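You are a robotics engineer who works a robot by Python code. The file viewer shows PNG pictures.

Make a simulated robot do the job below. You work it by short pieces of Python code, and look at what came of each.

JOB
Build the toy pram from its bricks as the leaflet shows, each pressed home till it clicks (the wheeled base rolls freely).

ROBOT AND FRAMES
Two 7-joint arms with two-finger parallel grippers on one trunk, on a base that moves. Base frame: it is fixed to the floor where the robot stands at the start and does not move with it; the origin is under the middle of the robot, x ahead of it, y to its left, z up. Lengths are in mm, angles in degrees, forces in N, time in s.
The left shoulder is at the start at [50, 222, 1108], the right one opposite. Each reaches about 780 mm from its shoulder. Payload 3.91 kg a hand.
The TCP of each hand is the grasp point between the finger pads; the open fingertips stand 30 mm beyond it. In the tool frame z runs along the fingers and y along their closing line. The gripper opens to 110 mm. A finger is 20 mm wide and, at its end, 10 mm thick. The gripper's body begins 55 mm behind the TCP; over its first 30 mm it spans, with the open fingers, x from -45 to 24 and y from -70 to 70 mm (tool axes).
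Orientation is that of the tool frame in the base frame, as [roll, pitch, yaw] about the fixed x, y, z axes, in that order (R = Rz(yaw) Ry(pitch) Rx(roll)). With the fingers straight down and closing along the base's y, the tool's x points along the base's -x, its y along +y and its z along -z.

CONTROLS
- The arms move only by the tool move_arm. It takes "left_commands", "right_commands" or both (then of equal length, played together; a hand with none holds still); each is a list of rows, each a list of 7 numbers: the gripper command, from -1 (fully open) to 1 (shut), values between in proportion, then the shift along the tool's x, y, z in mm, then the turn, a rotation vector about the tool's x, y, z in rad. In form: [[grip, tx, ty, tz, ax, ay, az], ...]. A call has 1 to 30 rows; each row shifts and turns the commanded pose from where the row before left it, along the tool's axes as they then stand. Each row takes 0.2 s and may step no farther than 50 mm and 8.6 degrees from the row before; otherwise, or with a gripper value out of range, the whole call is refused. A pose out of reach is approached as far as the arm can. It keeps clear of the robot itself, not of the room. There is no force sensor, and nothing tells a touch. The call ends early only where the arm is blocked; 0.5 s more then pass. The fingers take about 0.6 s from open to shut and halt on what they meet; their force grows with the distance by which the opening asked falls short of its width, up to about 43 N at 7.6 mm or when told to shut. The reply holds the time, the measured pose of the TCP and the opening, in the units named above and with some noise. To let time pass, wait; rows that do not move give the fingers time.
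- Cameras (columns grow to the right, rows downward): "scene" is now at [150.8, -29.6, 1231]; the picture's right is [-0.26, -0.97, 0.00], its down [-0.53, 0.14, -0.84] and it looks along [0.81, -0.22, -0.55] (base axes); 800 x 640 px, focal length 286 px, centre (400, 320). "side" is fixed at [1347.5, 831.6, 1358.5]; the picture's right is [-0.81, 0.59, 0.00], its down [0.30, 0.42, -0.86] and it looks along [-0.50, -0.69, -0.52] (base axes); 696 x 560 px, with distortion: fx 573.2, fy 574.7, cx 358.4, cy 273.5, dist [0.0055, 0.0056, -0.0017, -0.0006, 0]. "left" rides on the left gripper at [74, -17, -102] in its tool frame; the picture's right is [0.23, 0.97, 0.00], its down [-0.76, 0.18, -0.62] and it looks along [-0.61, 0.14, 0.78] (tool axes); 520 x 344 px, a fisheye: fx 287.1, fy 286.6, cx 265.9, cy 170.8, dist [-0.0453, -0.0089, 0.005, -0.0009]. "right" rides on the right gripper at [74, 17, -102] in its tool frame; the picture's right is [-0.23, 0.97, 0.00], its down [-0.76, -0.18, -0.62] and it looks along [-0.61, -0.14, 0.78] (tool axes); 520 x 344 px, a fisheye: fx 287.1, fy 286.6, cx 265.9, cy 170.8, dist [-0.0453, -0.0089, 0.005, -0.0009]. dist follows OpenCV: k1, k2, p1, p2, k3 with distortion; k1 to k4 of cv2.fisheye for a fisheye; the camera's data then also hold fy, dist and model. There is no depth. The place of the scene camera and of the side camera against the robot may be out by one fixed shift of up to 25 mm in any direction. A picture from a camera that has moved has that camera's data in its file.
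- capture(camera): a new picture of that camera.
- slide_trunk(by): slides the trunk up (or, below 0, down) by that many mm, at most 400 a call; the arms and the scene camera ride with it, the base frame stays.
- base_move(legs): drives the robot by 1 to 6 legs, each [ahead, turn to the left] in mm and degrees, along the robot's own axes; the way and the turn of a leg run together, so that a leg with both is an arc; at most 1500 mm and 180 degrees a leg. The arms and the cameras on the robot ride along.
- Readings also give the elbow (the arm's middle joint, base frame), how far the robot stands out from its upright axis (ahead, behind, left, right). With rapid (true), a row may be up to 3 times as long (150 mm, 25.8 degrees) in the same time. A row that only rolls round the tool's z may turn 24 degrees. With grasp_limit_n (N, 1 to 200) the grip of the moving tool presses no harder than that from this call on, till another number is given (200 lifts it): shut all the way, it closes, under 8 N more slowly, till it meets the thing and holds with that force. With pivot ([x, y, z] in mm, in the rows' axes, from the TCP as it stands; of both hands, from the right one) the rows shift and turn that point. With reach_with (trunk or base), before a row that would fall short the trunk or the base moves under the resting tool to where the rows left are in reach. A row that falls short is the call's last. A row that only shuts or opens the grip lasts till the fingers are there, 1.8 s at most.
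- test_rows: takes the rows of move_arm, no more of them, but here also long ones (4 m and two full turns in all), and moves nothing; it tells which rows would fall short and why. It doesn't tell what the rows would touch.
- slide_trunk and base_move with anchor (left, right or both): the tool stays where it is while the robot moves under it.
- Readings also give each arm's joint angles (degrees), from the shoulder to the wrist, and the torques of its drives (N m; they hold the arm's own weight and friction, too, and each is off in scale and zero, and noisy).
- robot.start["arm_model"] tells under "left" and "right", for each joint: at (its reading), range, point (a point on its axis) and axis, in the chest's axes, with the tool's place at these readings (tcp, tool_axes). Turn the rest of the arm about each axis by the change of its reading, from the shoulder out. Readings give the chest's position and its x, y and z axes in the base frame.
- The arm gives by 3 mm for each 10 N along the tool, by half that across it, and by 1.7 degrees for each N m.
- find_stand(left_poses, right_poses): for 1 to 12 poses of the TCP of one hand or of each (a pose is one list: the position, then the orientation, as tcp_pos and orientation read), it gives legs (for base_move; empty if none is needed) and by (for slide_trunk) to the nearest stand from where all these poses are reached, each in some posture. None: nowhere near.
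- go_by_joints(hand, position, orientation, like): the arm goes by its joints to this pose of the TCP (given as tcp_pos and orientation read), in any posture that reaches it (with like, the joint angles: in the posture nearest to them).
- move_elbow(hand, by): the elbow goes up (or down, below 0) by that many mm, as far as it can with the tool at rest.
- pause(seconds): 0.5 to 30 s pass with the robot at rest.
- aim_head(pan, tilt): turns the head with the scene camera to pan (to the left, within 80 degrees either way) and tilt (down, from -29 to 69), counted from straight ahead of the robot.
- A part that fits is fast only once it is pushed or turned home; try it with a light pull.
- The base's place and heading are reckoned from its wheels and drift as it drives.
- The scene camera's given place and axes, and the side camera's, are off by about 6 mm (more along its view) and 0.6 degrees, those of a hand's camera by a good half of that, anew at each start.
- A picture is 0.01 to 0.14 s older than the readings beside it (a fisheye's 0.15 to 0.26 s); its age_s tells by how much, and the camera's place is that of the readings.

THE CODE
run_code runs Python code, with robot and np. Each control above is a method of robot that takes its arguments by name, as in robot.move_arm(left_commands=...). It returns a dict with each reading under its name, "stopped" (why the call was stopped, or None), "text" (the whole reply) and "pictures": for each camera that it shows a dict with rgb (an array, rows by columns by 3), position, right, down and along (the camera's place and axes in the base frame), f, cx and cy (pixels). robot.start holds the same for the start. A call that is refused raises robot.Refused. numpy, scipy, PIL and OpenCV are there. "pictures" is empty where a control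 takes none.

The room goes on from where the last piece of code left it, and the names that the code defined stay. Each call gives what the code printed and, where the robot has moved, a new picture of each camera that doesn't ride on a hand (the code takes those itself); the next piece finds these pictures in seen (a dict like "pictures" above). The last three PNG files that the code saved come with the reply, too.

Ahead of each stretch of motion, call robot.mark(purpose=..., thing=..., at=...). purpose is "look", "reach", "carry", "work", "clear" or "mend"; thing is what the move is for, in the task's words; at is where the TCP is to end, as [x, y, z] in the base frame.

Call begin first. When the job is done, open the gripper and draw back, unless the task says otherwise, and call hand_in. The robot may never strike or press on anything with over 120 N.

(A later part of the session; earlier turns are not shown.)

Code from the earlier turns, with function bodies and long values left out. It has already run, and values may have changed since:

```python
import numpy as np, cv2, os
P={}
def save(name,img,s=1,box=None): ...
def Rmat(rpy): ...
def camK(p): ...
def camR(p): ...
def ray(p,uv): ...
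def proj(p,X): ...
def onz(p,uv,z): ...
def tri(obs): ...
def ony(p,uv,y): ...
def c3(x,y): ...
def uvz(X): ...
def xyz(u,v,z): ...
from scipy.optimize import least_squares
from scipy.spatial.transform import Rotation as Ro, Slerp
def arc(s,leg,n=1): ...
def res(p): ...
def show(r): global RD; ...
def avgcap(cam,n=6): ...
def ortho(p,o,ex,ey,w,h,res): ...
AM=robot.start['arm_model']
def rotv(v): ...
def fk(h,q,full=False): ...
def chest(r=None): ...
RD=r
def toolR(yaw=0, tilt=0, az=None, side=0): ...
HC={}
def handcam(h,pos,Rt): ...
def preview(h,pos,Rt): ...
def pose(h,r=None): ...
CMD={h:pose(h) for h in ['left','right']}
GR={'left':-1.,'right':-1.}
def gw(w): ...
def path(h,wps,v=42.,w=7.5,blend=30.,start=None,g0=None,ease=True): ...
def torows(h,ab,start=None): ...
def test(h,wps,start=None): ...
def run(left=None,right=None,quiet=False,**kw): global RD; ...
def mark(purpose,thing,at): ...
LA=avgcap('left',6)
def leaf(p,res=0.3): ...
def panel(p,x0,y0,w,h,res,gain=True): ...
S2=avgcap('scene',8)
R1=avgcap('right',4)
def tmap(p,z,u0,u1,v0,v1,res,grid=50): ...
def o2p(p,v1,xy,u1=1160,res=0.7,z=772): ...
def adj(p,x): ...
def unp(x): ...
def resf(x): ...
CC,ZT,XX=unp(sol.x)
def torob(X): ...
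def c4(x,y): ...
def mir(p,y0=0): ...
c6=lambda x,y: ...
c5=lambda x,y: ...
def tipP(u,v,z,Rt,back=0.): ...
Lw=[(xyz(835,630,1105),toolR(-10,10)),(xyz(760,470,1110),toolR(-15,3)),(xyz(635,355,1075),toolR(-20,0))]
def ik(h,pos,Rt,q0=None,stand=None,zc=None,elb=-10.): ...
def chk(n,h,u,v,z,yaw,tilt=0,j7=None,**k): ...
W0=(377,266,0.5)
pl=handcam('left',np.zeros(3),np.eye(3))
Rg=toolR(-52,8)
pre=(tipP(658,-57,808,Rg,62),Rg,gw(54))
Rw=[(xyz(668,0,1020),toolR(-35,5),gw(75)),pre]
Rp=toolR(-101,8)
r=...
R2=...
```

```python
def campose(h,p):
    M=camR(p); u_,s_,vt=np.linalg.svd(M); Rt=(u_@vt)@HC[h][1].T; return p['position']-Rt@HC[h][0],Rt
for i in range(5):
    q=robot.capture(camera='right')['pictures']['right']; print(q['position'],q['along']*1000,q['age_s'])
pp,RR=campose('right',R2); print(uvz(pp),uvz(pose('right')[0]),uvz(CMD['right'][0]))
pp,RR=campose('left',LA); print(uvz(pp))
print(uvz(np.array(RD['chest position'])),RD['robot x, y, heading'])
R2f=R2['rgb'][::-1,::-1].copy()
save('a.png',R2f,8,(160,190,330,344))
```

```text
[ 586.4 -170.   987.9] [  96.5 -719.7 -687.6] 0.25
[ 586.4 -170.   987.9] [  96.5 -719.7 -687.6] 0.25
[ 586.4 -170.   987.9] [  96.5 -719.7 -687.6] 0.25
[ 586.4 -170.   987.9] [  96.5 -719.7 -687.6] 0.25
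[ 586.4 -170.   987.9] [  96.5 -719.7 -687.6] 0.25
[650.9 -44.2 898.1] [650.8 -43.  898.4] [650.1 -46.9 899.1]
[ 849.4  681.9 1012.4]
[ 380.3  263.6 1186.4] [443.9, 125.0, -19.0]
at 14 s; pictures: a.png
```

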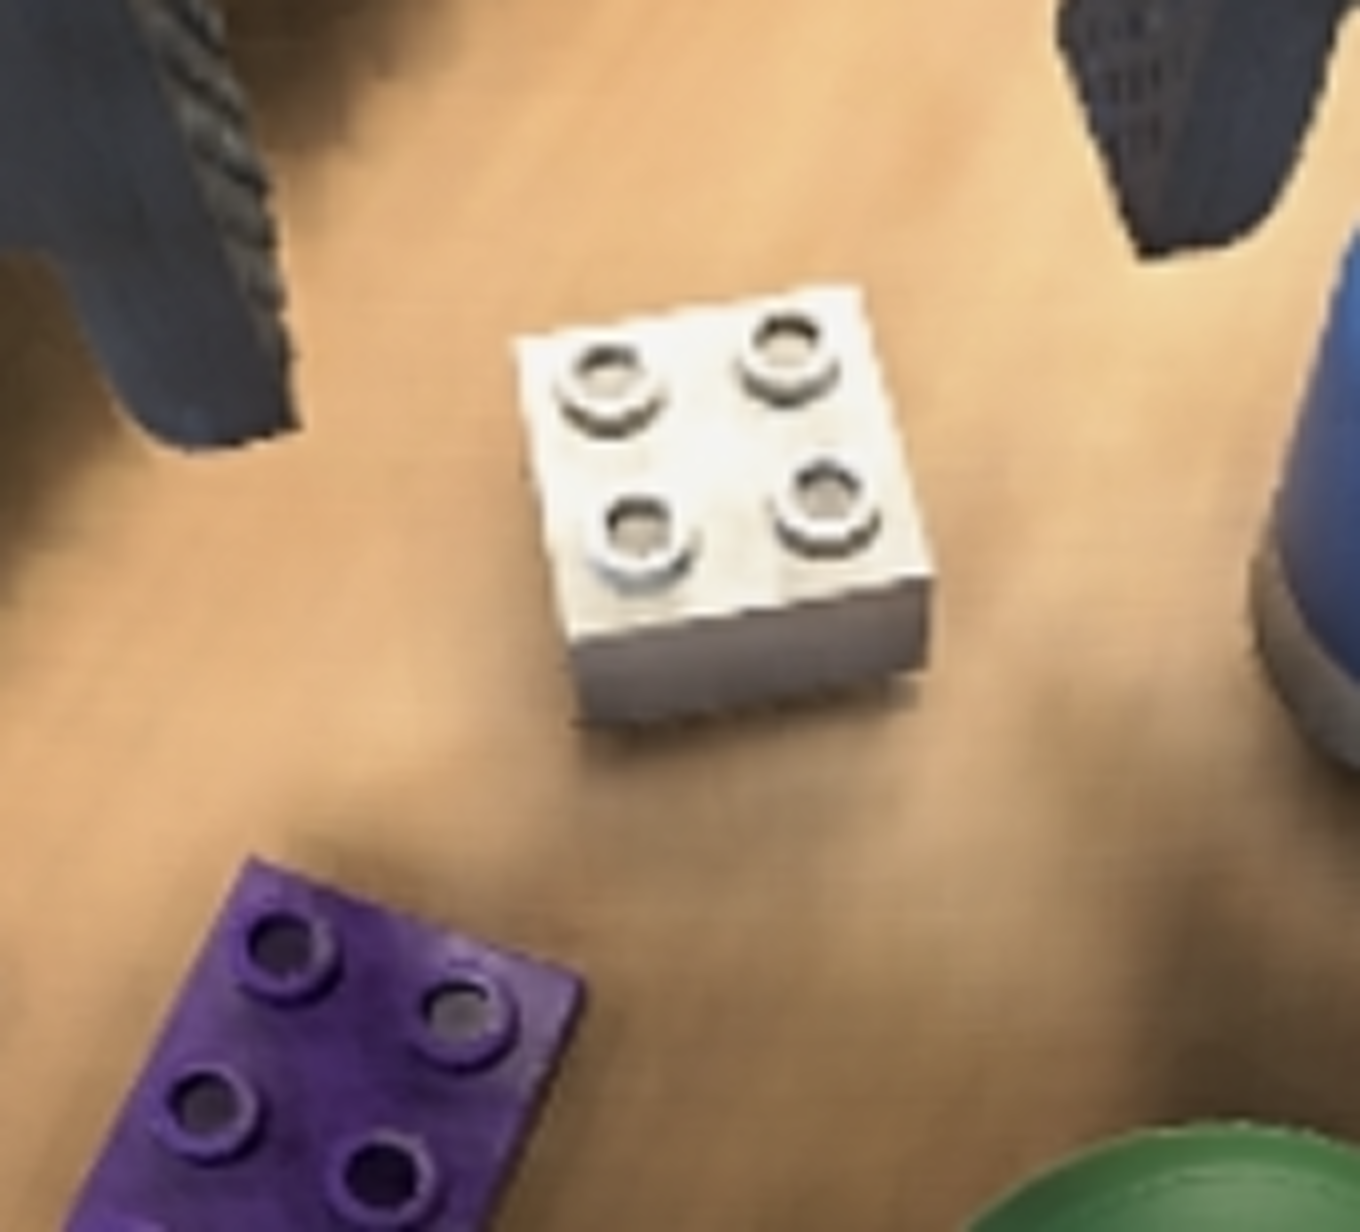

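```python
from scipy.ndimage import map_coordinates, gaussian_filter
DIM=dict(p=16.,H=19.2,Hp=6.4,sh=4.0,ro=4.7,ri=3.0,gap=0.1)
HE={'left':np.zeros(6),'right':np.zeros(6)}
def truecam(h,p,he=None):
    he=HE[h] if he is None else he
    pos,Rt=campose(h,p); q=dict(p); q['position']=p['position']+Rt@he[:3]
    M=Rt@rotv(np.radians(he[3:]))@HC[h][1]; q['right'],q['down'],q['along']=M.T; return q
# a part: (nx,ny,height kind,centre x,y, bottom z, kind); local x is its first stud direction
def part(nx,ny,h='H',c=(0,0,0),kind='box',use=True,only_top=False): return dict(nx=nx,ny=ny,h=h,c=c,kind=kind,use=use,only_top=only_top)
def geom(pt,d):
    H=d[pt['h']] if isinstance(pt['h'],str) else pt['h']; a=pt['nx']*d['p']/2-d['gap']; b=pt['ny']*d['p']/2-d['gap']
    c=np.array(pt['c'](d) if callable(pt['c']) else pt['c'],float)
    st=[c+[(i-(pt['nx']-1)/2)*d['p'],(j-(pt['ny']-1)/2)*d['p'],H] for i in range(pt['nx']) for j in range(pt['ny']) if pt['kind']!='slope' or i==0]
    return c,a,b,H,np.array(st)
def edges(pt,d):
    """points, tangents, class, outward direction"""
    c,a,b,H,st=geom(pt,d); Pn=[];Tn=[];K=[];O=[]
    def seg(p,q,n,k):
        p=np.array(p,float);q=np.array(q,float)
        for t in (np.arange(n)+0.5)/n*0.92+0.04: Pn.append(c+p+(q-p)*t);Tn.append((q-p)/np.linalg.norm(q-p));K.append(k);O.append((0,0,0))
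    cs=[(-a,-b),(a,-b),(a,b),(-a,b)]
    for i in range(4):
        p,q=cs[i],cs[(i+1)%4]; n=(pt['nx'] if i%2==0 else pt['ny'])*6
        if pt['kind']!='slope': seg((*p,H),(*q,H),n,0)
        if not pt['only_top']:
            seg((*p,0),(*q,0),n//2,1)
            if pt['h']=='H' and (pt['kind']!='slope' or p[0]<0): seg((*p,0),(*p,H),5,2)
    if pt['kind']=='slope':
        lip=d.get('lip',3.2)
        seg((-a,-b,H),(-a,b,H),24,0); seg((0,-b,H),(0,b,H),24,0); seg((a,-b,lip),(a,b,lip),12,1)
        for s in (-b,b): seg((-a,s,H),(0,s,H),6,0); seg((0,s,H),(a,s,lip),8,0)
    for s in st:
        for k,(r,z) in enumerate([(d['ri'],d['sh']),(d['ro'],d['sh']),(d['ro'],0)]):
            for t in np.arange(10)/10*2*np.pi+0.2*k:
                Pn.append(s+[r*np.cos(t),r*np.sin(t),z]);Tn.append((-np.sin(t),np.cos(t),0));K.append(3+k);O.append((np.cos(t),np.sin(t),0))
    return np.array(Pn),np.array(Tn),np.array(K),np.array(O)
def hitbox(o,X,lo,hi):
    dv=X-o
    with np.errstate(divide='ignore',invalid='ignore'):
        t1=(lo-o)/dv;t2=(hi-o)/dv
    tn=np.nanmax(np.minimum(t1,t2),1);tf=np.nanmin(np.maximum(t1,t2),1)
    return (tn<tf)&(tn<1-1e-4)&(tf>0)
def hitcyl(o,X,s,r,hh):
    dv=X-o; t0=(s[2]+hh-o[2])/dv[:,2]; t1=np.minimum((s[2]-o[2])/dv[:,2],1-1e-3)
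    ts=np.clip(((s[:2]-o[:2])*dv[:,:2]).sum(1)/np.maximum((dv[:,:2]**2).sum(1),1e-9),t0,np.maximum(t1,t0))
    return (t0<t1)&(np.linalg.norm(o[:2]+dv[:,:2]*ts[:,None]-s[:2],axis=1)<r)
def occluded(o,X,objs,d):
    m=np.zeros(len(X),bool)
    for parts,(t,Rr) in objs:
        ol=Rr.T@(o-t); Xl=(X-t)@Rr
        for pt in parts:
            c,a,b,H,st=geom(pt,d); e=0.15
            if pt['kind']=='slope':
                for f in np.linspace(0,0.9,7): m|=hitbox(ol,Xl,c+[-a+e,-b+e,e],c+[a*f-e,b-e,H-(H-3.2)*f-e])
            else: m|=hitbox(ol,Xl,c+[-a+e,-b+e,e],c+[a-e,b-e,H-e])
            for s in st: m|=hitcyl(ol,Xl,s,d['ro']-0.2,d['sh']-0.1)
    return m
def handocc(o,X,tool,w):
    t,Rr=tool; ol=Rr.T@(o-t); Xl=(X-t)@Rr; m=hitbox(ol,Xl,np.array([-45,-72,-85.]),np.array([26,72,-54.]))
    for s in (-1,1):
        for th,z1 in ((11,31.),(17,8.)):
            y=sorted([s*(w/2+1.0),s*(w/2+th)]); m|=hitbox(ol,Xl,np.array([-11.5,y[0],-56.]),np.array([11.5,y[1],z1]))
    return m
def prep(p):
    if 'f32' not in p: p['f32']=np.sqrt(gaussian_filter(p['rgb'].astype(np.float32),(0.5,0.5,0))+4)*16
    return p['f32']
def search(img,uv,nn,sig,rng):
    s=np.arange(-rng,rng+.01,0.25); tt=np.c_[-nn[:,1],nn[:,0]]; prof=0
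    for k in (-0.6,0,0.6):
        q=uv[:,None,:]+nn[:,None,:]*s[None,:,None]+k*tt[:,None,:]
        prof=prof+np.stack([map_coordinates(img[...,c],[q[...,1],q[...,0]],order=3,prefilter=False,mode='nearest') for c in range(3)],-1)/3
    g=np.linalg.norm(np.gradient(prof,0.25,axis=1),axis=-1)
    pk=np.zeros_like(g,bool); pk[:,1:-1]=(g[:,1:-1]>=g[:,:-2])&(g[:,1:-1]>g[:,2:])
    sc=np.where(pk,np.sqrt(g)*np.exp(-s**2/(2*sig**2)),0); i=np.clip(sc.argmax(1),1,len(s)-2); r=np.arange(len(uv))
    a,b,c=g[r,i-1],g[r,i],g[r,i+1]; off=np.clip(0.5*(a-c)/np.minimum(a-2*b+c,-1e-6),-.5,.5)
    return s[i]+0.25*off,np.where(sc.max(1)>0,np.clip((b-3)/12,0,1),0)
KW=np.array([1,0.5,0.6,0.8,0.5,0.4])
def fit(model,x0,prior=None,sigs=(3,2,1.2,0.8,0.6,0.6),kw=None,verbose=True):
    """model(x)-> list of views: dict(cam,img,objs=[(parts,(t,R))],d,tool,w)"""
    kw=KW if kw is None else kw; x=np.array(x0,float); cache={}
    def pts(v):
        Xs=[];Ts=[];Ks=[];Os=[]
        for parts,(t,Rr) in v['objs']:
            for pt in parts:
                if not pt['use']: continue
                key=(id(pt),tuple(v['d'].values()))
                if key not in cache: cache[key]=edges(pt,v['d'])
                a,b,k,o=cache[key]; Xs.append(a@Rr.T+t);Ts.append(b@Rr.T);Ks.append(k);Os.append(o@Rr.T)
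        return np.vstack(Xs),np.vstack(Ts),np.concatenate(Ks),np.vstack(Os)
    for sg in sigs:
        M=[]
        for v in model(x):
            X,T,K,O=pts(v); o=v['cam']['position']; uv=proj(v['cam'],X); tt=proj(v['cam'],X+0.2*T)-uv; ln_=np.linalg.norm(tt,axis=1); tt/=np.maximum(ln_,1e-9)[:,None]
            hh,ww=v['img'].shape[:2]
            ok=~occluded(o,X,v['objs'],v['d'])&(uv[:,0]>3)&(uv[:,1]>3)&(uv[:,0]<ww-4)&(uv[:,1]<hh-4)&(kw[K]>0)
            if v.get('tool') is not None: ok&=~handocc(o,X,v['tool'],v['w'])
            if v.get('mask') is not None: ok&=~v['mask'](uv)
            idx=np.where(ok)[0]; nn=np.c_[-tt[:,1],tt[:,0]][idx]
            dd,wt=search(v['img'],uv[idx],nn,sg,max(2.,2*sg)); wt=wt*kw[K[idx]]*v.get('wt',1.)
            if sg>1.5: wt=wt*np.where(K[idx]>=3,0.5,1)
            M.append((idx,uv[idx]+nn*dd[:,None],nn,wt,K[idx]))
        def f(x):
            r=[((proj(v['cam'],pts(v)[0][m[0]])-m[1])*m[2]).sum(1)*m[3]/0.3 for v,m in zip(model(x),M)]
            if prior is not None: r.append(np.atleast_1d(prior(x)))
            return np.concatenate(r)
        s=least_squares(f,x,loss='soft_l1',f_scale=max(0.7,sg),x_scale='jac',max_nfev=12,diff_step=None); x=s.x
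    out=[]
    for v,m in zip(model(x),M):
        uv=proj(v['cam'],pts(v)[0][m[0]]); e=((uv-m[1])*m[2]).sum(1); out.append((uv,m[1],m[3],m[4]))
        if verbose: print(' pts',len(e),'wrms px %.2f'%np.sqrt((e**2*m[3]).sum()/max(m[3].sum(),1e-6)))
    try: sd=np.sqrt(np.diag(np.linalg.inv(s.jac.T@s.jac)))
    except Exception: sd=None
    return x,sd,out
def overlay(p,o,s=None,pad=14,flip=True,gam=0.75,size=680):
    uv=o[0]; x0,y0=np.maximum(np.floor(uv.min(0)-pad),0).astype(int); x1,y1=np.ceil(uv.max(0)+pad).astype(int)
    im=p['rgb'][y0:y1,x0:x1]; s=s or size/max(im.shape[:2])
    im=cv2.resize(((im/255.)**gam*255).astype(np.uint8),None,fx=s,fy=s,interpolation=cv2.INTER_CUBIC)
    for q,k in zip(uv,o[3]): cv2.circle(im,(int(round(((q[0]-x0+.5)*s-.5)*4)),int(round(((q[1]-y0+.5)*s-.5)*4))),5,[(255,0,0),(0,255,255),(255,0,0),(0,255,0),(255,255,0),(0,160,255)][k],-1,cv2.LINE_AA,2)
    return im[::-1,::-1].copy() if flip else im
def tile(ims):
    H=max(i.shape[0] for i in ims); return np.hstack([np.pad(i,((0,H-i.shape[0]),(0,4),(0,0))) for i in ims])
def tpose(u,v,z,yaw): return xyz(u,v,z),rotv([0,0,np.radians(yaw-19.5)])
def hview(h,p,objs,w,he=None,d=None,**k): return dict(cam=truecam(h,p,he),img=prep(p),objs=objs,d=d or DIM,tool=campose(h,p),w=w,**k)
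B22=[part(2,2)]; PP=[part(2,4,'Hp')]
def unflip(x,y,s,x0,y0): return (519-(x0+(x+.5)/s-.5),343-(y0+(y+.5)/s-.5))
print(uvz(onz(R2,[unflip(*q,8,160,190) for q in [(515,340),(860,286),(935,572),(572,642)]],819.2)))
print(uvz(onz(R2,[unflip(*q,8,160,190) for q in [(252,857),(585,975)]],806.4)))
print(uvz(onz(R2,[unflip(*q,8,160,190) for q in [(583,722),(925,668)]],800)))
```

```text
[[683.5 -58.4 819.2]
 [657.7 -76.5 819.2]
 [640.1 -51.7 819.2]
 [664.5 -33.4 819.2]]
[[683.4  -7.3 806.4]
 [653.1 -10.6 806.4]]
[[666.1 -34.3 800. ]
 [640.5 -51.9 800. ]]
at 14 s; pictures: none, as the robot has not moved
```

```python
def m1(x):
    d=dict(DIM,H=x[7],Hp=x[8],sh=x[9],ro=x[10],ri=x[11],p=x[12])
    objs=[(B22,tpose(x[0],x[1],x[6],x[2])),(PP,tpose(x[3],x[4],x[6],x[5]))]
    return [hview('right',R2,objs,54.1,x[13:19],d),hview('right',R1,objs,110,x[13:19],d,wt=0.6)]
he0=np.zeros(6)
x0=np.r_[661.4,-55,35.5,666,23,5,800,19.2,6.4,4,4.7,3,15.7,he0]
# first line up the close view alone
def m0(x):
    d=dict(DIM,H=x[7],Hp=x[8],sh=x[9],ro=x[10],ri=x[11])
    return [hview('right',R2,[(B22,tpose(x[0],x[1],x[6],x[2])),(PP,tpose(x[3],x[4],x[6],x[5]))],54.1,None,d)]
x0=np.r_[661.4,-55,35.5,665.5,22.5,5,797,19.2,6.4,4,4.7,3]
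np.set_printoptions(precision=2,suppress=True)
xa,sd,o=fit(m0,x0,prior=lambda x:(x[6:]-x0[6:])/[5,2,2,1,1,1]); print(xa,sd)
save('a.png',overlay(R2,o[0],size=1100))
```

```text
pts 301 wrms px 0.43
[662.67 -56.43  35.91 667.24  21.31   6.01 791.26  25.34   8.47   1.89
   3.69   3.73] [0.13 0.22 0.22 0.21 0.13 0.25 0.83 0.7  0.91 0.13 0.06 0.05]
at 14 s; pictures: a.png
```

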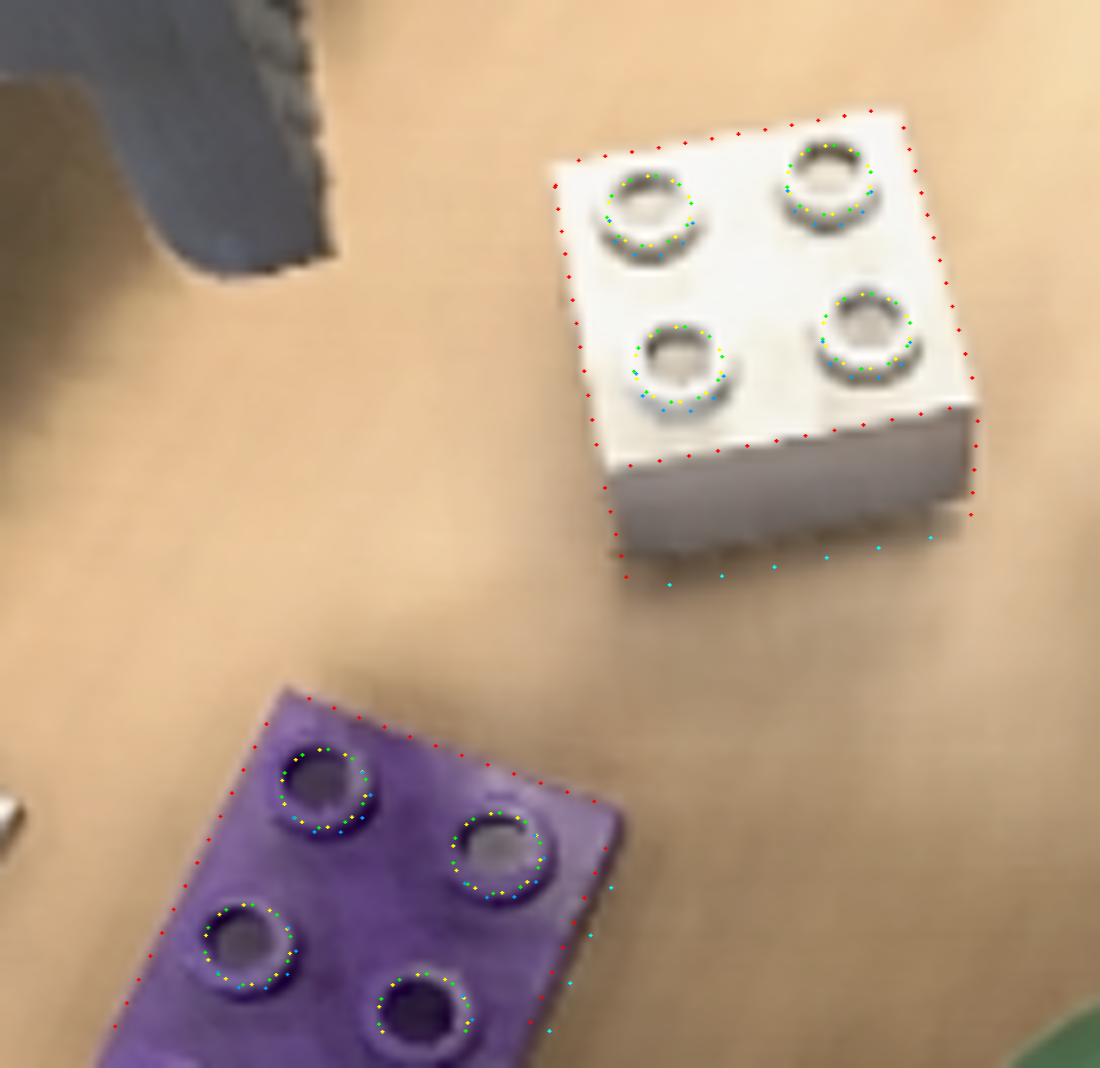

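```python
def search(img,uv,nn,sig,rng,pol):
    s=np.arange(-rng,rng+.01,0.25); tt=np.c_[-nn[:,1],nn[:,0]]; prof=0
    for k in (-0.6,0,0.6):
        q=uv[:,None,:]+nn[:,None,:]*s[None,:,None]+k*tt[:,None,:]
        prof=prof+np.stack([map_coordinates(img[...,c],[q[...,1],q[...,0]],order=3,prefilter=False,mode='nearest') for c in range(3)],-1)/3
    G=np.gradient(prof,0.25,axis=1); g=np.linalg.norm(G,axis=-1)
    g=np.where(pol[:,None]!=0,np.maximum(G.sum(-1)*pol[:,None]/1.73,0),g)
    pk=np.zeros_like(g,bool); pk[:,1:-1]=(g[:,1:-1]>=g[:,:-2])&(g[:,1:-1]>g[:,2:])
    sc=np.where(pk,np.sqrt(g)*np.exp(-s**2/(2*sig**2)),0); i=np.clip(sc.argmax(1),1,len(s)-2); r=np.arange(len(uv))
    a,b,c=g[r,i-1],g[r,i],g[r,i+1]; off=np.clip(0.5*(a-c)/np.minimum(a-2*b+c,-1e-6),-.5,.5)
    return s[i]+0.25*off,np.where(sc.max(1)>0,np.clip((b-2)/10,0,1),0)
def prep(p):
    if 'f32b' not in p: p['f32b']=p['rgb'].astype(np.float32)**0.75*4
    return p['f32b']
KW=np.array([1,0.3,0.6,0.7,0.5,0.5])
def fit(model,x0,prior=None,sigs=(3,2,1.2,0.8,0.6,0.6),kw=None,verbose=True):
    kw=KW if kw is None else np.array(kw); x=np.array(x0,float); cache={}
    def pts(v):
        Xs=[];Ts=[];Ks=[];Os=[]
        for parts,(t,Rr) in v['objs']:
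            for pt in parts:
                if not pt['use']: continue
                key=(id(pt),tuple(v['d'].values()))
                if key not in cache: cache[key]=(edges(pt,v['d']),pt)
                a,b,k,o=cache[key][0]; Xs.append(a@Rr.T+t);Ts.append(b@Rr.T);Ks.append(k);Os.append(o@Rr.T)
        return np.vstack(Xs),np.vstack(Ts),np.concatenate(Ks),np.vstack(Os)
    for sg in sigs:
        M=[]
        for v in model(x):
            X,T,K,O=pts(v); o=v['cam']['position']; uv=proj(v['cam'],X); tt=proj(v['cam'],X+0.2*T)-uv; tt/=np.maximum(np.linalg.norm(tt,axis=1),1e-9)[:,None]
            hh,ww=v['img'].shape[:2]; vd=(o-X)/np.linalg.norm(o-X,axis=1)[:,None]; face=(O*vd).sum(1)
            ok=~occluded(o,X,v['objs'],v['d'])&(uv[:,0]>3)&(uv[:,1]>3)&(uv[:,0]<ww-4)&(uv[:,1]<hh-4)&(kw[K]>0)&~((K>=4)&(face<0.1))
            if v.get('tool') is not None: ok&=~handocc(o,X,v['tool'],v['w'])
            if v.get('mask') is not None: ok&=~v['mask'](uv)
            idx=np.where(ok)[0]; nn=np.c_[-tt[:,1],tt[:,0]][idx]; Ki=K[idx]
            pol=np.sign(((proj(v['cam'],X[idx]+0.2*O[idx])-uv[idx])*nn).sum(1))*np.array([0,0,0,1,-1,1])[Ki]
            dd,wt=search(v['img'],uv[idx],nn,sg,max(2.,2*sg),pol); wt=wt*kw[Ki]*v.get('wt',1.)*np.where((Ki==3)&(face[idx]>0),0.6,1)
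            M.append((idx,uv[idx]+nn*dd[:,None],nn,wt,Ki))
        def f(x):
            r=[((proj(v['cam'],pts(v)[0][m[0]])-m[1])*m[2]).sum(1)*m[3]/0.3 for v,m in zip(model(x),M)]
            if prior is not None: r.append(np.atleast_1d(prior(x)))
            return np.concatenate(r)
        s=least_squares(f,x,loss='soft_l1',f_scale=max(0.7,sg),x_scale='jac',max_nfev=12); x=s.x
    out=[]
    for v,m in zip(model(x),M):
        uv=proj(v['cam'],pts(v)[0][m[0]]); e=((uv-m[1])*m[2]).sum(1); out.append((uv,m[1],m[3],m[4]))
        if verbose: print(' pts',len(e),'wrms px %.2f'%np.sqrt((e**2*m[3]).sum()/max(m[3].sum(),1e-6)))
    try: sd=np.sqrt(np.diag(np.linalg.inv(s.jac.T@s.jac)))
    except Exception: sd=None
    return x,sd,out
x0=np.r_[662.6,-56.4,35.9,667,21.5,6,797,19.2,6.4,3.5,4.7,3]
xa,sd,o=fit(m0,x0,prior=lambda x:(x[6:]-x0[6:])/[5,1,2,1,1,1],sigs=(1.5,1,0.8,0.6,0.6)); print(xa,sd)
save('a.png',overlay(R2,o[0],size=1100))
x0=np.r_[xa,16,np.zeros(6)]
xb,sd,o=fit(m1,x0,prior=lambda x:np.r_[(x[7:13]-x0[7:13])/[1,1,.3,.1,.1,0.5],x[13:16]/2,x[16:19]/0.25],sigs=(3,2,1.5,1,0.8,0.6,0.6)); print(xb,sd)
save('b.png',overlay(R1,o[1],size=900))
```

```text
 pts 241 wrms px 0.26
[662.91 -56.89  35.91 666.87  21.55   6.12 796.91  18.74   4.05   4.01
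   4.66   2.87] [0.13 0.22 0.22 0.23 0.13 0.26 0.85 0.73 0.98 0.16 0.08 0.06]
 pts 241 wrms px 0.26
 pts 379 wrms px 0.57
[659.62 -56.46  35.92 663.41  20.81   6.2  799.85  18.24   4.06   4.13
   4.61   2.84  15.75   0.13  -2.55  -0.19   0.01   0.19  -0.02] [1.45 1.52 0.34 1.38 1.35 0.33 2.29 0.59 0.69 0.15 0.07 0.05 0.07 1.44
 1.78 2.02 0.18 0.22 0.25]
at 14 s; pictures: a.png, b.png
```

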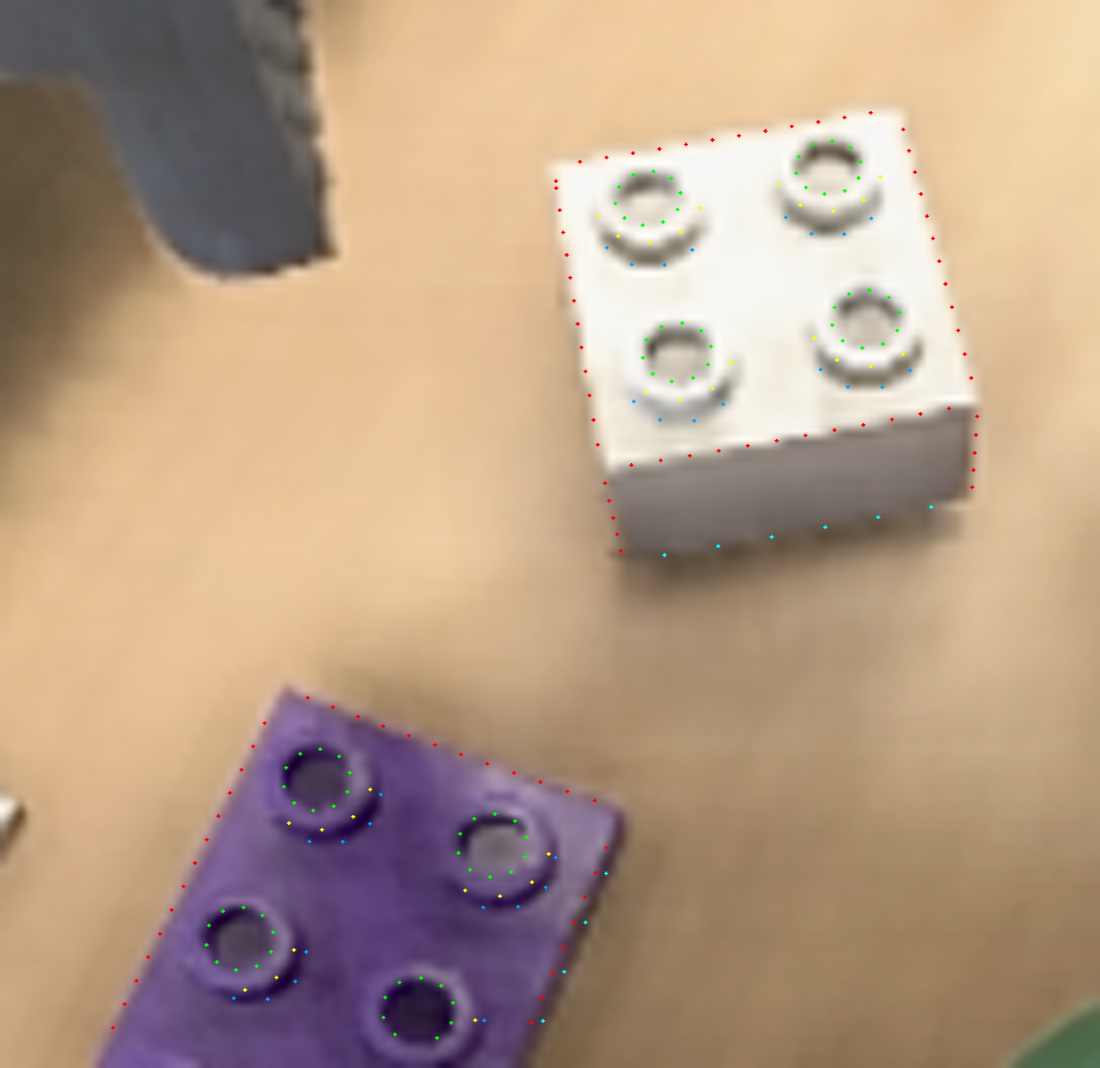

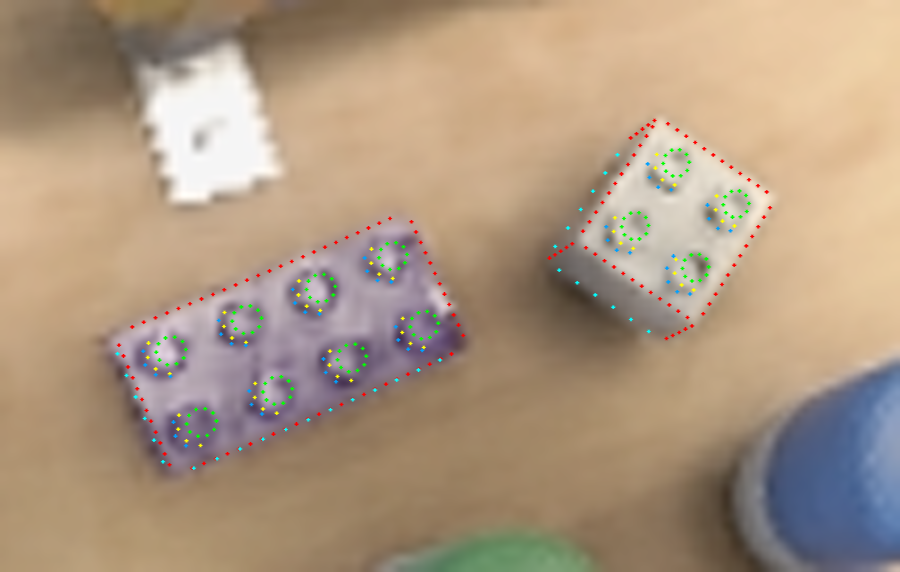

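```python
R1f=R1['rgb'][::-1,::-1].copy()
g=lambda im:((im/255.)**0.6*255).astype(np.uint8)
def crop(im,x0,y0,w,h,s): return cv2.resize(g(im[y0:y0+h,x0:x0+w]),None,fx=s,fy=s,interpolation=cv2.INTER_CUBIC)
save('a.png',np.vstack([np.hstack([crop(R2f,150,190,70,65,10),crop(R2f,280,165,70,65,10)]),np.hstack([crop(R1f,90,195,70,65,10),crop(R1f,325,155,70,65,10)])]))
```

```text
at 14 s; pictures: a.png
```

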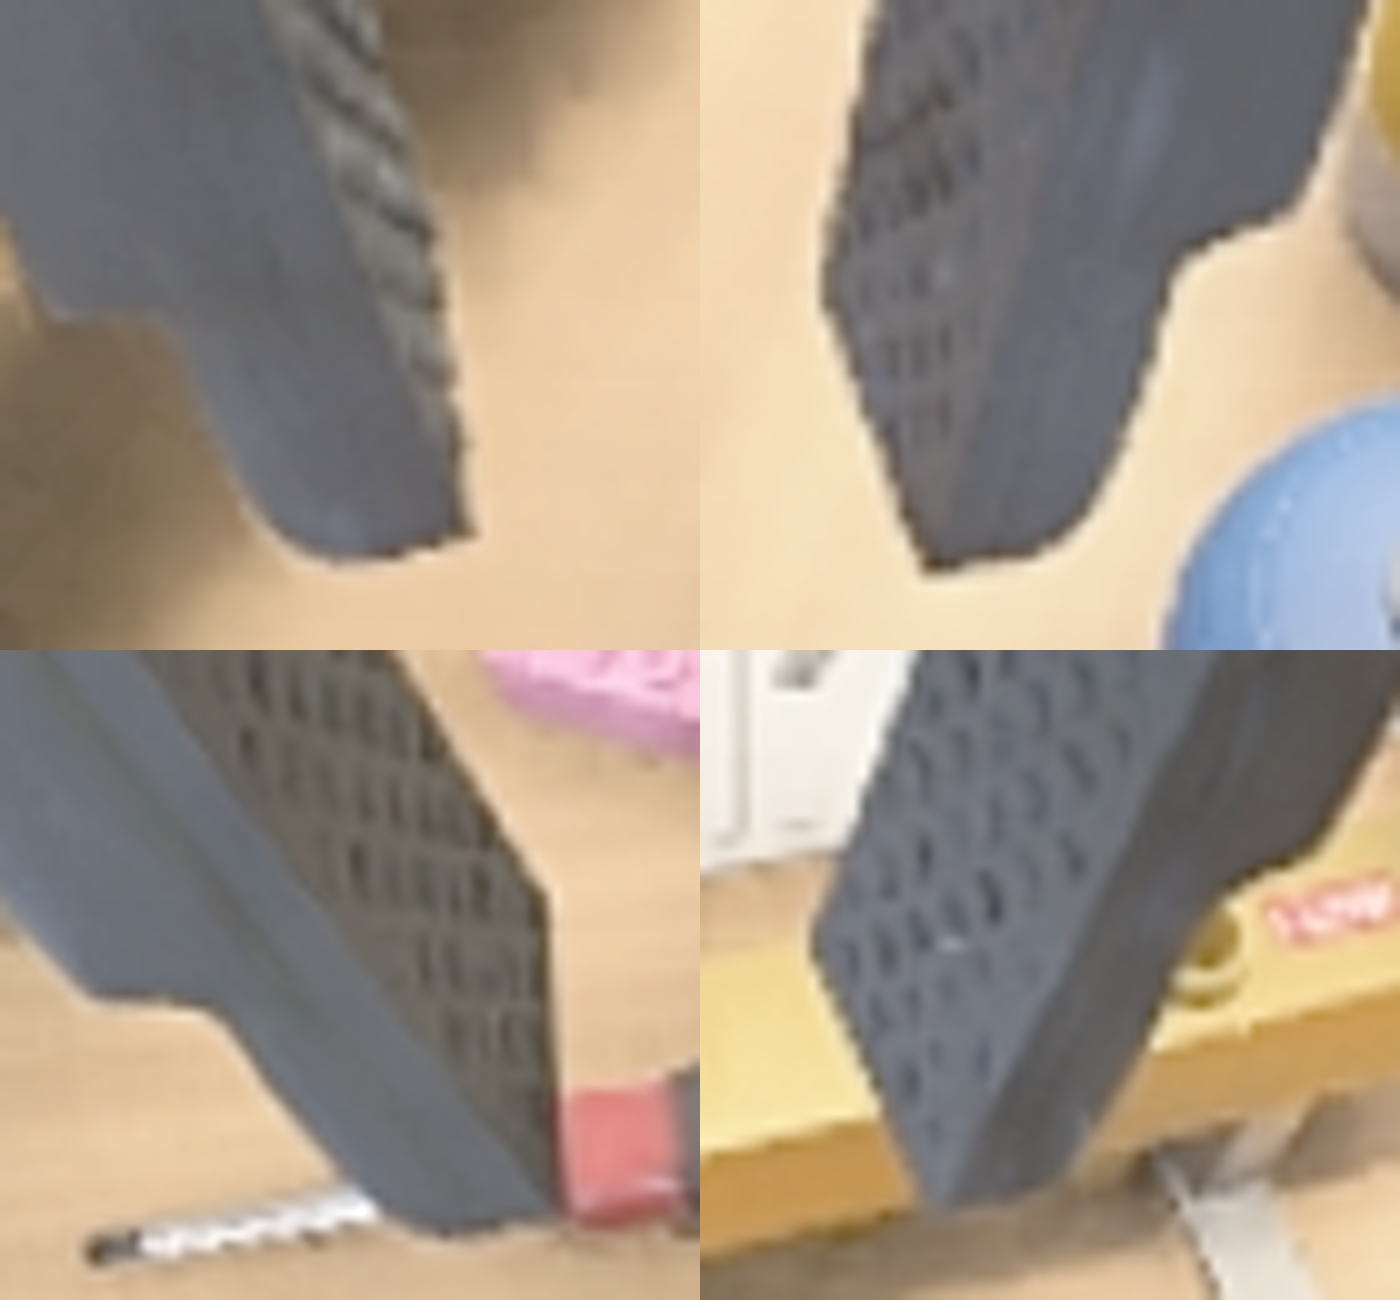

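```python
FO=[((10,27.05),unflip(474,537,10,150,190)),((-10,27.05),unflip(438,245,10,150,190)),((10,-27.05),unflip(925-700,578,10,280,165)),((-10,-27.05),unflip(820-700,283,10,280,165)),
((10,55),unflip(567,1218-650,10,90,195)),((-10,55),unflip(549,893-650,10,90,195)),((10,-55),unflip(930-700,1214-650,10,325,155)),((-10,-55),unflip(808-700,945-650,10,325,155))]
def toolcam(h,he):
    q=dict(P[h]); q['position']=HC[h][0]+he[:3]; M=rotv(np.radians(he[3:]))@HC[h][1]; q['right'],q['down'],q['along']=M.T; return q
def ff(x,FO=FO,h='right'):
    c=toolcam(h,x[:6]); return np.r_[np.concatenate([(proj(c,[a[0]/10*x[6],a[1]+np.sign(a[1])*x[7],30])[0]-uv)/0.4 for a,uv in FO]),x[:3]/2.5,x[3:6]/0.3,(x[6]-10)/1,x[7]/0.5]
s=least_squares(ff,np.r_[np.zeros(6),10,0]); print(s.x,s.fun[:16]*0.4,np.sqrt(np.diag(np.linalg.inv(s.jac.T@s.jac))))
print(onz(toolcam('right',np.zeros(6)),[a[1] for a in FO],30))
```

```text
[-0.53 -2.95 -1.58  0.19 -0.01 -0.05  9.59  0.88] [-0.35 -0.08  0.5   1.96  0.17  0.11  0.24 -0.59  0.13  0.05 -0.32 -1.36
 -0.34  0.04 -0.08 -0.15] [0.76 0.72 0.77 0.22 0.28 0.14 0.1  0.22]
[[ 10.82  31.26  30.  ]
 [ -6.77  30.94  30.  ]
 [ 11.12 -24.12  30.  ]
 [ -8.25 -24.32  30.  ]
 [ 10.88  58.67  30.  ]
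 [ -9.04  58.89  30.  ]
 [ 11.07 -51.38  30.  ]
 [ -7.94 -51.6   30.  ]]
at 14 s; pictures: none, as the robot has not moved
```

```python
def fprior(he,FO=FO,h='right',skip=(1,)):
    c=toolcam(h,he); r=[(proj(c,[a[0]*0.97,a[1]+np.sign(a[1])*0.35,30])[0]-uv)/0.6 for i,(a,uv) in enumerate(FO) if i not in skip]
    return np.r_[np.concatenate(r),he[:3]/2.5,he[3:]/0.3]
x0=xb.copy()
xb,sd,o=fit(m1,x0,prior=lambda x:np.r_[(x[7:13]-[19.2,6.4,3.6,4.7,2.9,16])/[1,1,.3,.1,.1,0.3],fprior(x[13:19])],sigs=(1.5,1,0.8,0.6,0.6)); print(xb,sd)
HE['right']=xb[13:19].copy()
T1,T2=truecam('right',R1),truecam('right',R2)
X,e=tri([(T2,unflip(178,478,2.6,0,0)),(T1,unflip(857,627,2.5,0,0))]); print('cap pin',uvz(X),e)
X,e=tri([(T2,unflip(188,493,2.6,0,0)),(T1,unflip(851,630,2.5,0,0))]); print('cap top',uvz(X),e)
print('cap rim',uvz(onz(T2,[unflip(*q,2.6,0,0) for q in [(133,515),(243,470),(200,540)]],X[2])))
X,e=tri([(T2,unflip(938,584,2.6,0,0)),(T1,unflip(1010,823,2.5,0,0))]); print('blue top',uvz(X),e)
print('body corners',onz(toolcam('right',HE['right']),[unflip(*q,2.6,0,0) for q in [(155,433),(1105,283)]],-55))
```

```text
pts 242 wrms px 0.26
 pts 379 wrms px 0.56
[659.86 -58.47  36.1  663.39  19.15   6.29 799.02  18.86   5.05   4.16
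   4.62   2.85  15.78  -2.38  -3.38  -0.86   0.11   0.55  -0.13] [0.37 0.57 0.29 0.52 0.39 0.27 1.2  0.7  0.85 0.16 0.07 0.05 0.07 0.4
 0.46 0.54 0.07 0.13 0.19]
cap pin [738.6   -4.63 898.55] [0.17108777450916143, 0.1710877745089828]
cap top [739.93  -4.26 892.4 ] [0.8705630030605942, 0.8705630030605219]
cap rim [[750.2    6.88 892.4 ]
 [731.84 -16.71 892.4 ]
 [726.1    2.13 892.4 ]]
blue top [593.72 -77.96 854.16] [0.3446952477143692, 0.3446952477145412]
body corners [[ 23.02  53.86 -55.  ]
 [ 23.19 -53.62 -55.  ]]
at 14 s; pictures: none, as the robot has not moved
```

```python
def sync(h,p=None):
    p=p or robot.capture(camera=h)['pictures'][h]; m=campose(h,p)
    print(h,'settled',uvz(m[0]),'off',uvz(m[0]-CMD[h][0]),np.degrees(uvz(Ro.from_matrix(m[1]@CMD[h][1].T).as_rotvec())))
    CMD[h]=m; return m
sync('right',R2)
Rg=toolR(-53.9,8); G=tipP(660.2,-58.9,808,Rg)
run(right=path('right',[(G-Rg[:,2]*30,Rg,None),(G,Rg,None)],v=25))
R3=avgcap('right',6); w3=RD['right_grip_width']
m=campose('right',R3); print(uvz(m[0]-CMD['right'][0]))
def m2(x):
    d=dict(DIM,H=x[7],Hp=x[8],sh=x[9],ro=x[10],ri=x[11],p=x[12],gap=x[19])
    objs=[(B22,tpose(x[0],x[1],x[6],x[2])),(PP,tpose(x[3],x[4],x[6],x[5]))]
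    return [hview('right',R3,objs,w3,x[13:19],d),hview('right',R2,objs,54.1,x[13:19],d),hview('right',R1,objs,110,x[13:19],d,wt=0.3)]
xc,sd,o=fit(m2,np.r_[xb,0.1],prior=lambda x:np.r_[(x[7:13]-[19.2,6.4,3.6,4.7,2.9,16])/[1,1,.3,.1,.1,0.3],fprior(x[13:19]),(x[19]-0.1)/0.3],sigs=(3,2,1.5,1,0.8,0.6,0.6)); print(xc,sd)
save('a.png',overlay(R3,o[0],size=1100,pad=40))
```

```text
right settled [650.93 -44.19 898.14] off [ 0.82  2.72 -0.96] [-0.06 -0.29  0.19]
right t 14.8 uvz [657.19 -56.89 839.9 ] err [-0.55 -1.36  2.19] rot err [-0.18  0.24 -0.04] w 54.1 q [66.0, 81.0, -104.1, 132.4, -127.9, 69.5, -64.0] elbow [ 496.02 -251.55 1153.9 ]
[-1.1  -1.15  1.83]
 pts 240 wrms px 0.38
 pts 249 wrms px 0.31
 pts 378 wrms px 0.98
[662.47 -64.31  36.94 665.1   16.76   6.58 787.5   19.94   6.34   4.35
   4.72   2.97  16.47  -6.71  -2.56   2.01   0.82   1.41  -0.65   0.23] [0.52 0.65 0.21 0.51 0.56 0.21 1.19 0.45 0.5  0.11 0.05 0.04 0.08 0.54
 0.39 0.96 0.06 0.07 0.14 0.06]
at 15 s; pictures: scene, side, a.png
```

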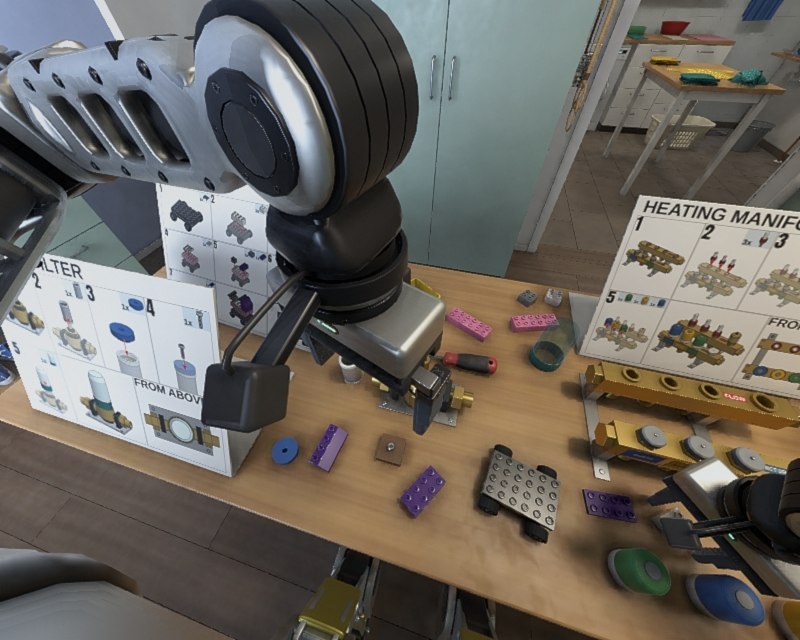

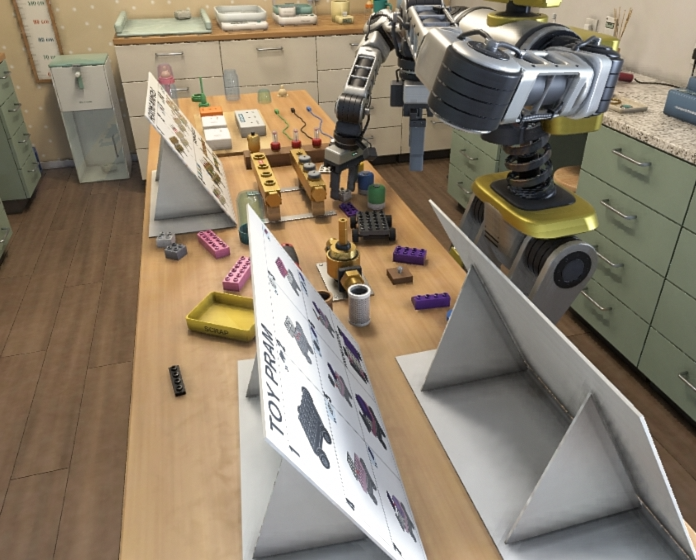

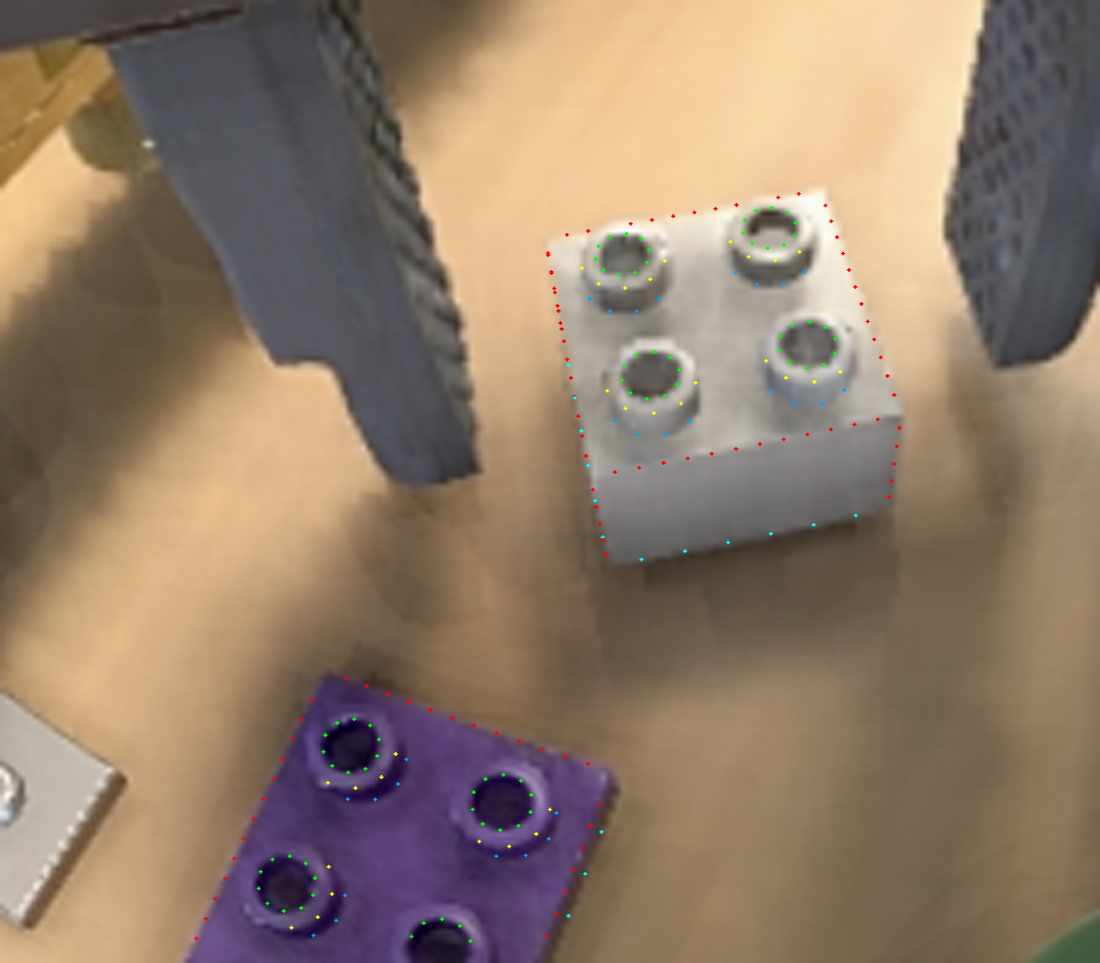

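```python
DIM.update(p=16.,H=19.2,Hp=6.4,sh=4.2,ro=4.65,ri=2.9,gap=0.2)
HE['right']=np.array([-1.5,-3.3,-0.8,0.12,0.2,-0.1])
def single(p,w,x0,sigs=(3,2,1.5,1,0.8,0.6,0.6)):
    mm=lambda x:[hview('right',p,[(B22,tpose(x[0],x[1],x[6],x[2])),(PP,tpose(x[3],x[4],x[7],x[5]))],w)]
    x,sd,o=fit(mm,x0,sigs=sigs); print(x,uvz(campose('right',p)[0])); return x,o
r=robot.pause(seconds=0.5); RD=r; print(uvz(r['right_tcp_pos']),r['right_orientation'],r['chest position'],r['time_s'])
R4=avgcap('right',4)
print(np.abs(R4['rgb'].astype(float)-R3['rgb']).mean())
xi=np.r_[660.5,-59.5,36,664,18.5,6,797,797]
for p in (R2,R3,R4): x,o=single(p,54,xi)
save('a.png',overlay(R4,o[0],size=1000,pad=40))
```

```text
[657.5  -56.88 840.1 ] [-179.7, 8.0, 106.6] [446.5, 121.4, 1186.4] 15.3
4.0767497763864045
 pts 242 wrms px 0.25
[660.31 -59.2   36.06 664.33  18.85   6.   798.01 795.63] [650.93 -44.19 898.14]
 pts 234 wrms px 0.35
[659.2  -58.95  36.43 662.59  19.54   6.17 795.99 795.6 ] [656.64 -56.68 839.54]
 pts 233 wrms px 0.32
[659.72 -59.17  36.21 663.08  19.53   6.22 797.29 797.19] [656.95 -56.69 839.66]
at 15 s; pictures: scene, side, a.png
```

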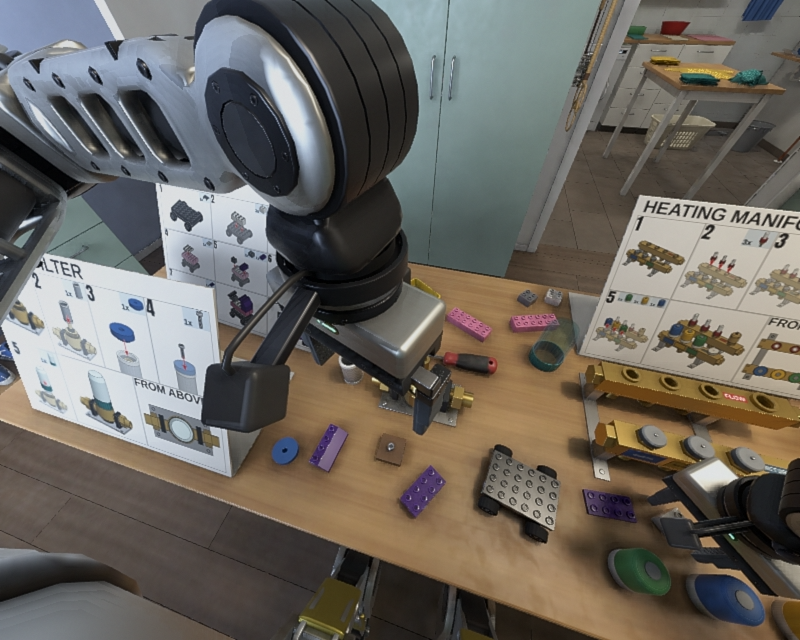

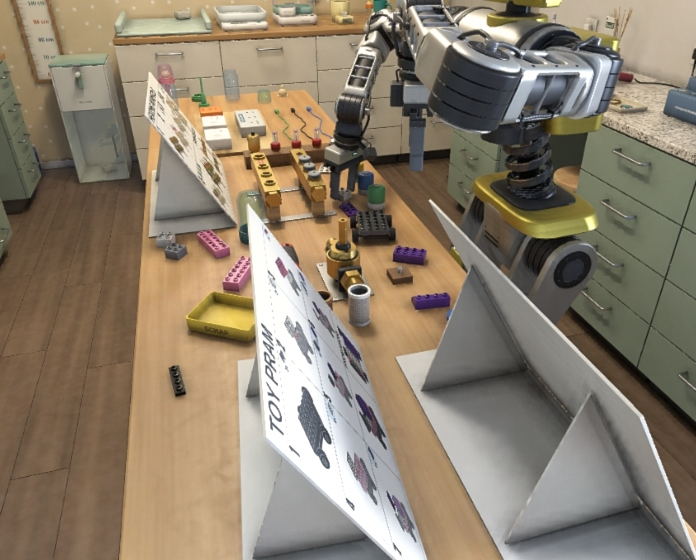

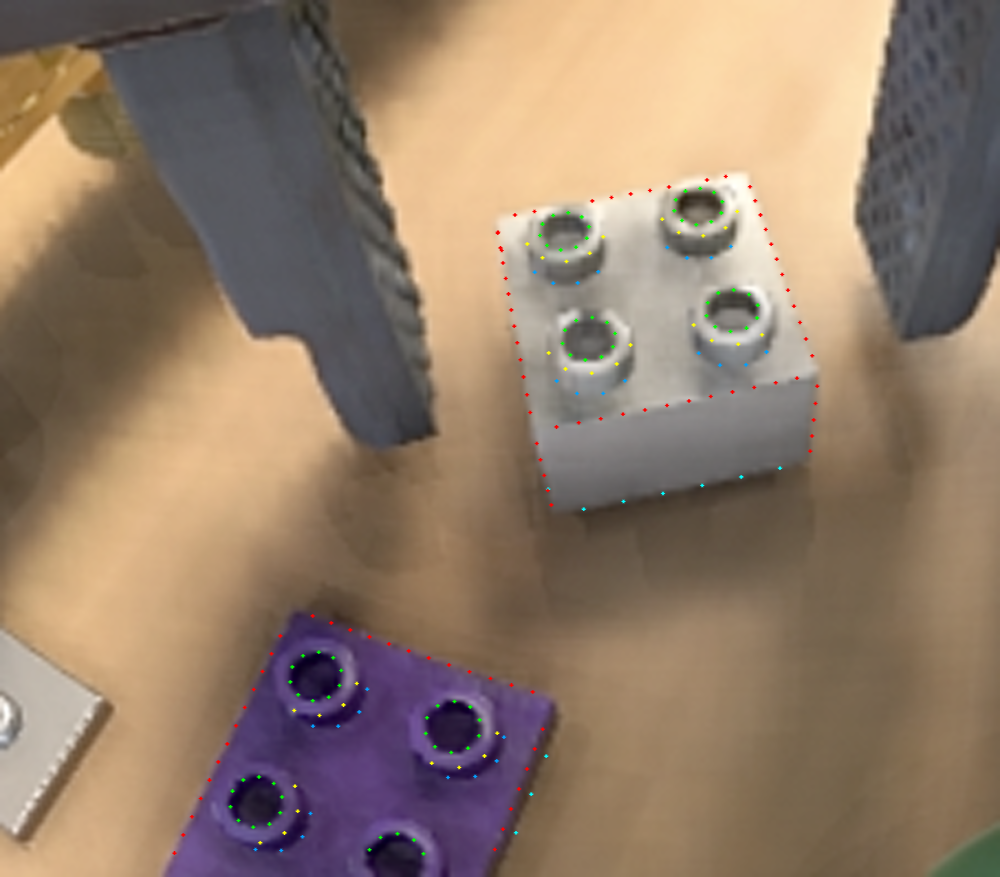

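```python
ZT=797.4
def hold(h,n=1,g=None): return [(CMD[h][0],CMD[h][1],GR[h] if g is None else g)]*n
def tail(ab,n=2): return ab+[ab[-1]]*n
def shifted(h,d=(0,0,0),yaw=0,g=None):
    return (CMD[h][0]+xyz(*d),rotv([0,0,np.radians(yaw)])@CMD[h][1],GR[h] if g is None else g)
a=shifted('right',(0.3,0.5,-4.3))
run(right=[a,a,(a[0],a[1],1.)])
print(RD['right_grip_width'])
# base from the head and right cameras
BASE=[part(6,4,10.,c=(0,0,-10),only_top=True)]
Sc=CC['S']; Sc['rgb']=S2['rgb']; Sc.pop('f32b',None)
mb=lambda x:[dict(cam=Sc,img=prep(Sc),objs=[(BASE,tpose(x[0],x[1],x[3],x[2]))],d=DIM)]
xb0,sd,o=fit(mb,[642,152,79,830],sigs=(2,1.5,1,.8,.6),prior=lambda x:(x[3]-830)/5); print(xb0,sd)
save('a.png',overlay(Sc,o[0],flip=False,size=800))
```

```text
right t 16.6 uvz [656.75 -57.47 835.5 ] err [-1.29 -2.44  2.09] rot err [-0.06  0.08 -0.11] w 30.5 q [65.3, 80.4, -104.3, 131.6, -128.7, 68.7, -63.6] elbow [ 497.66 -245.99 1154.7 ]
30.5
 pts 556 wrms px 0.49
[644.18 151.03  78.18 831.11] [0.16 0.2  0.09 0.58]
at 17 s; pictures: scene, side, a.png
```

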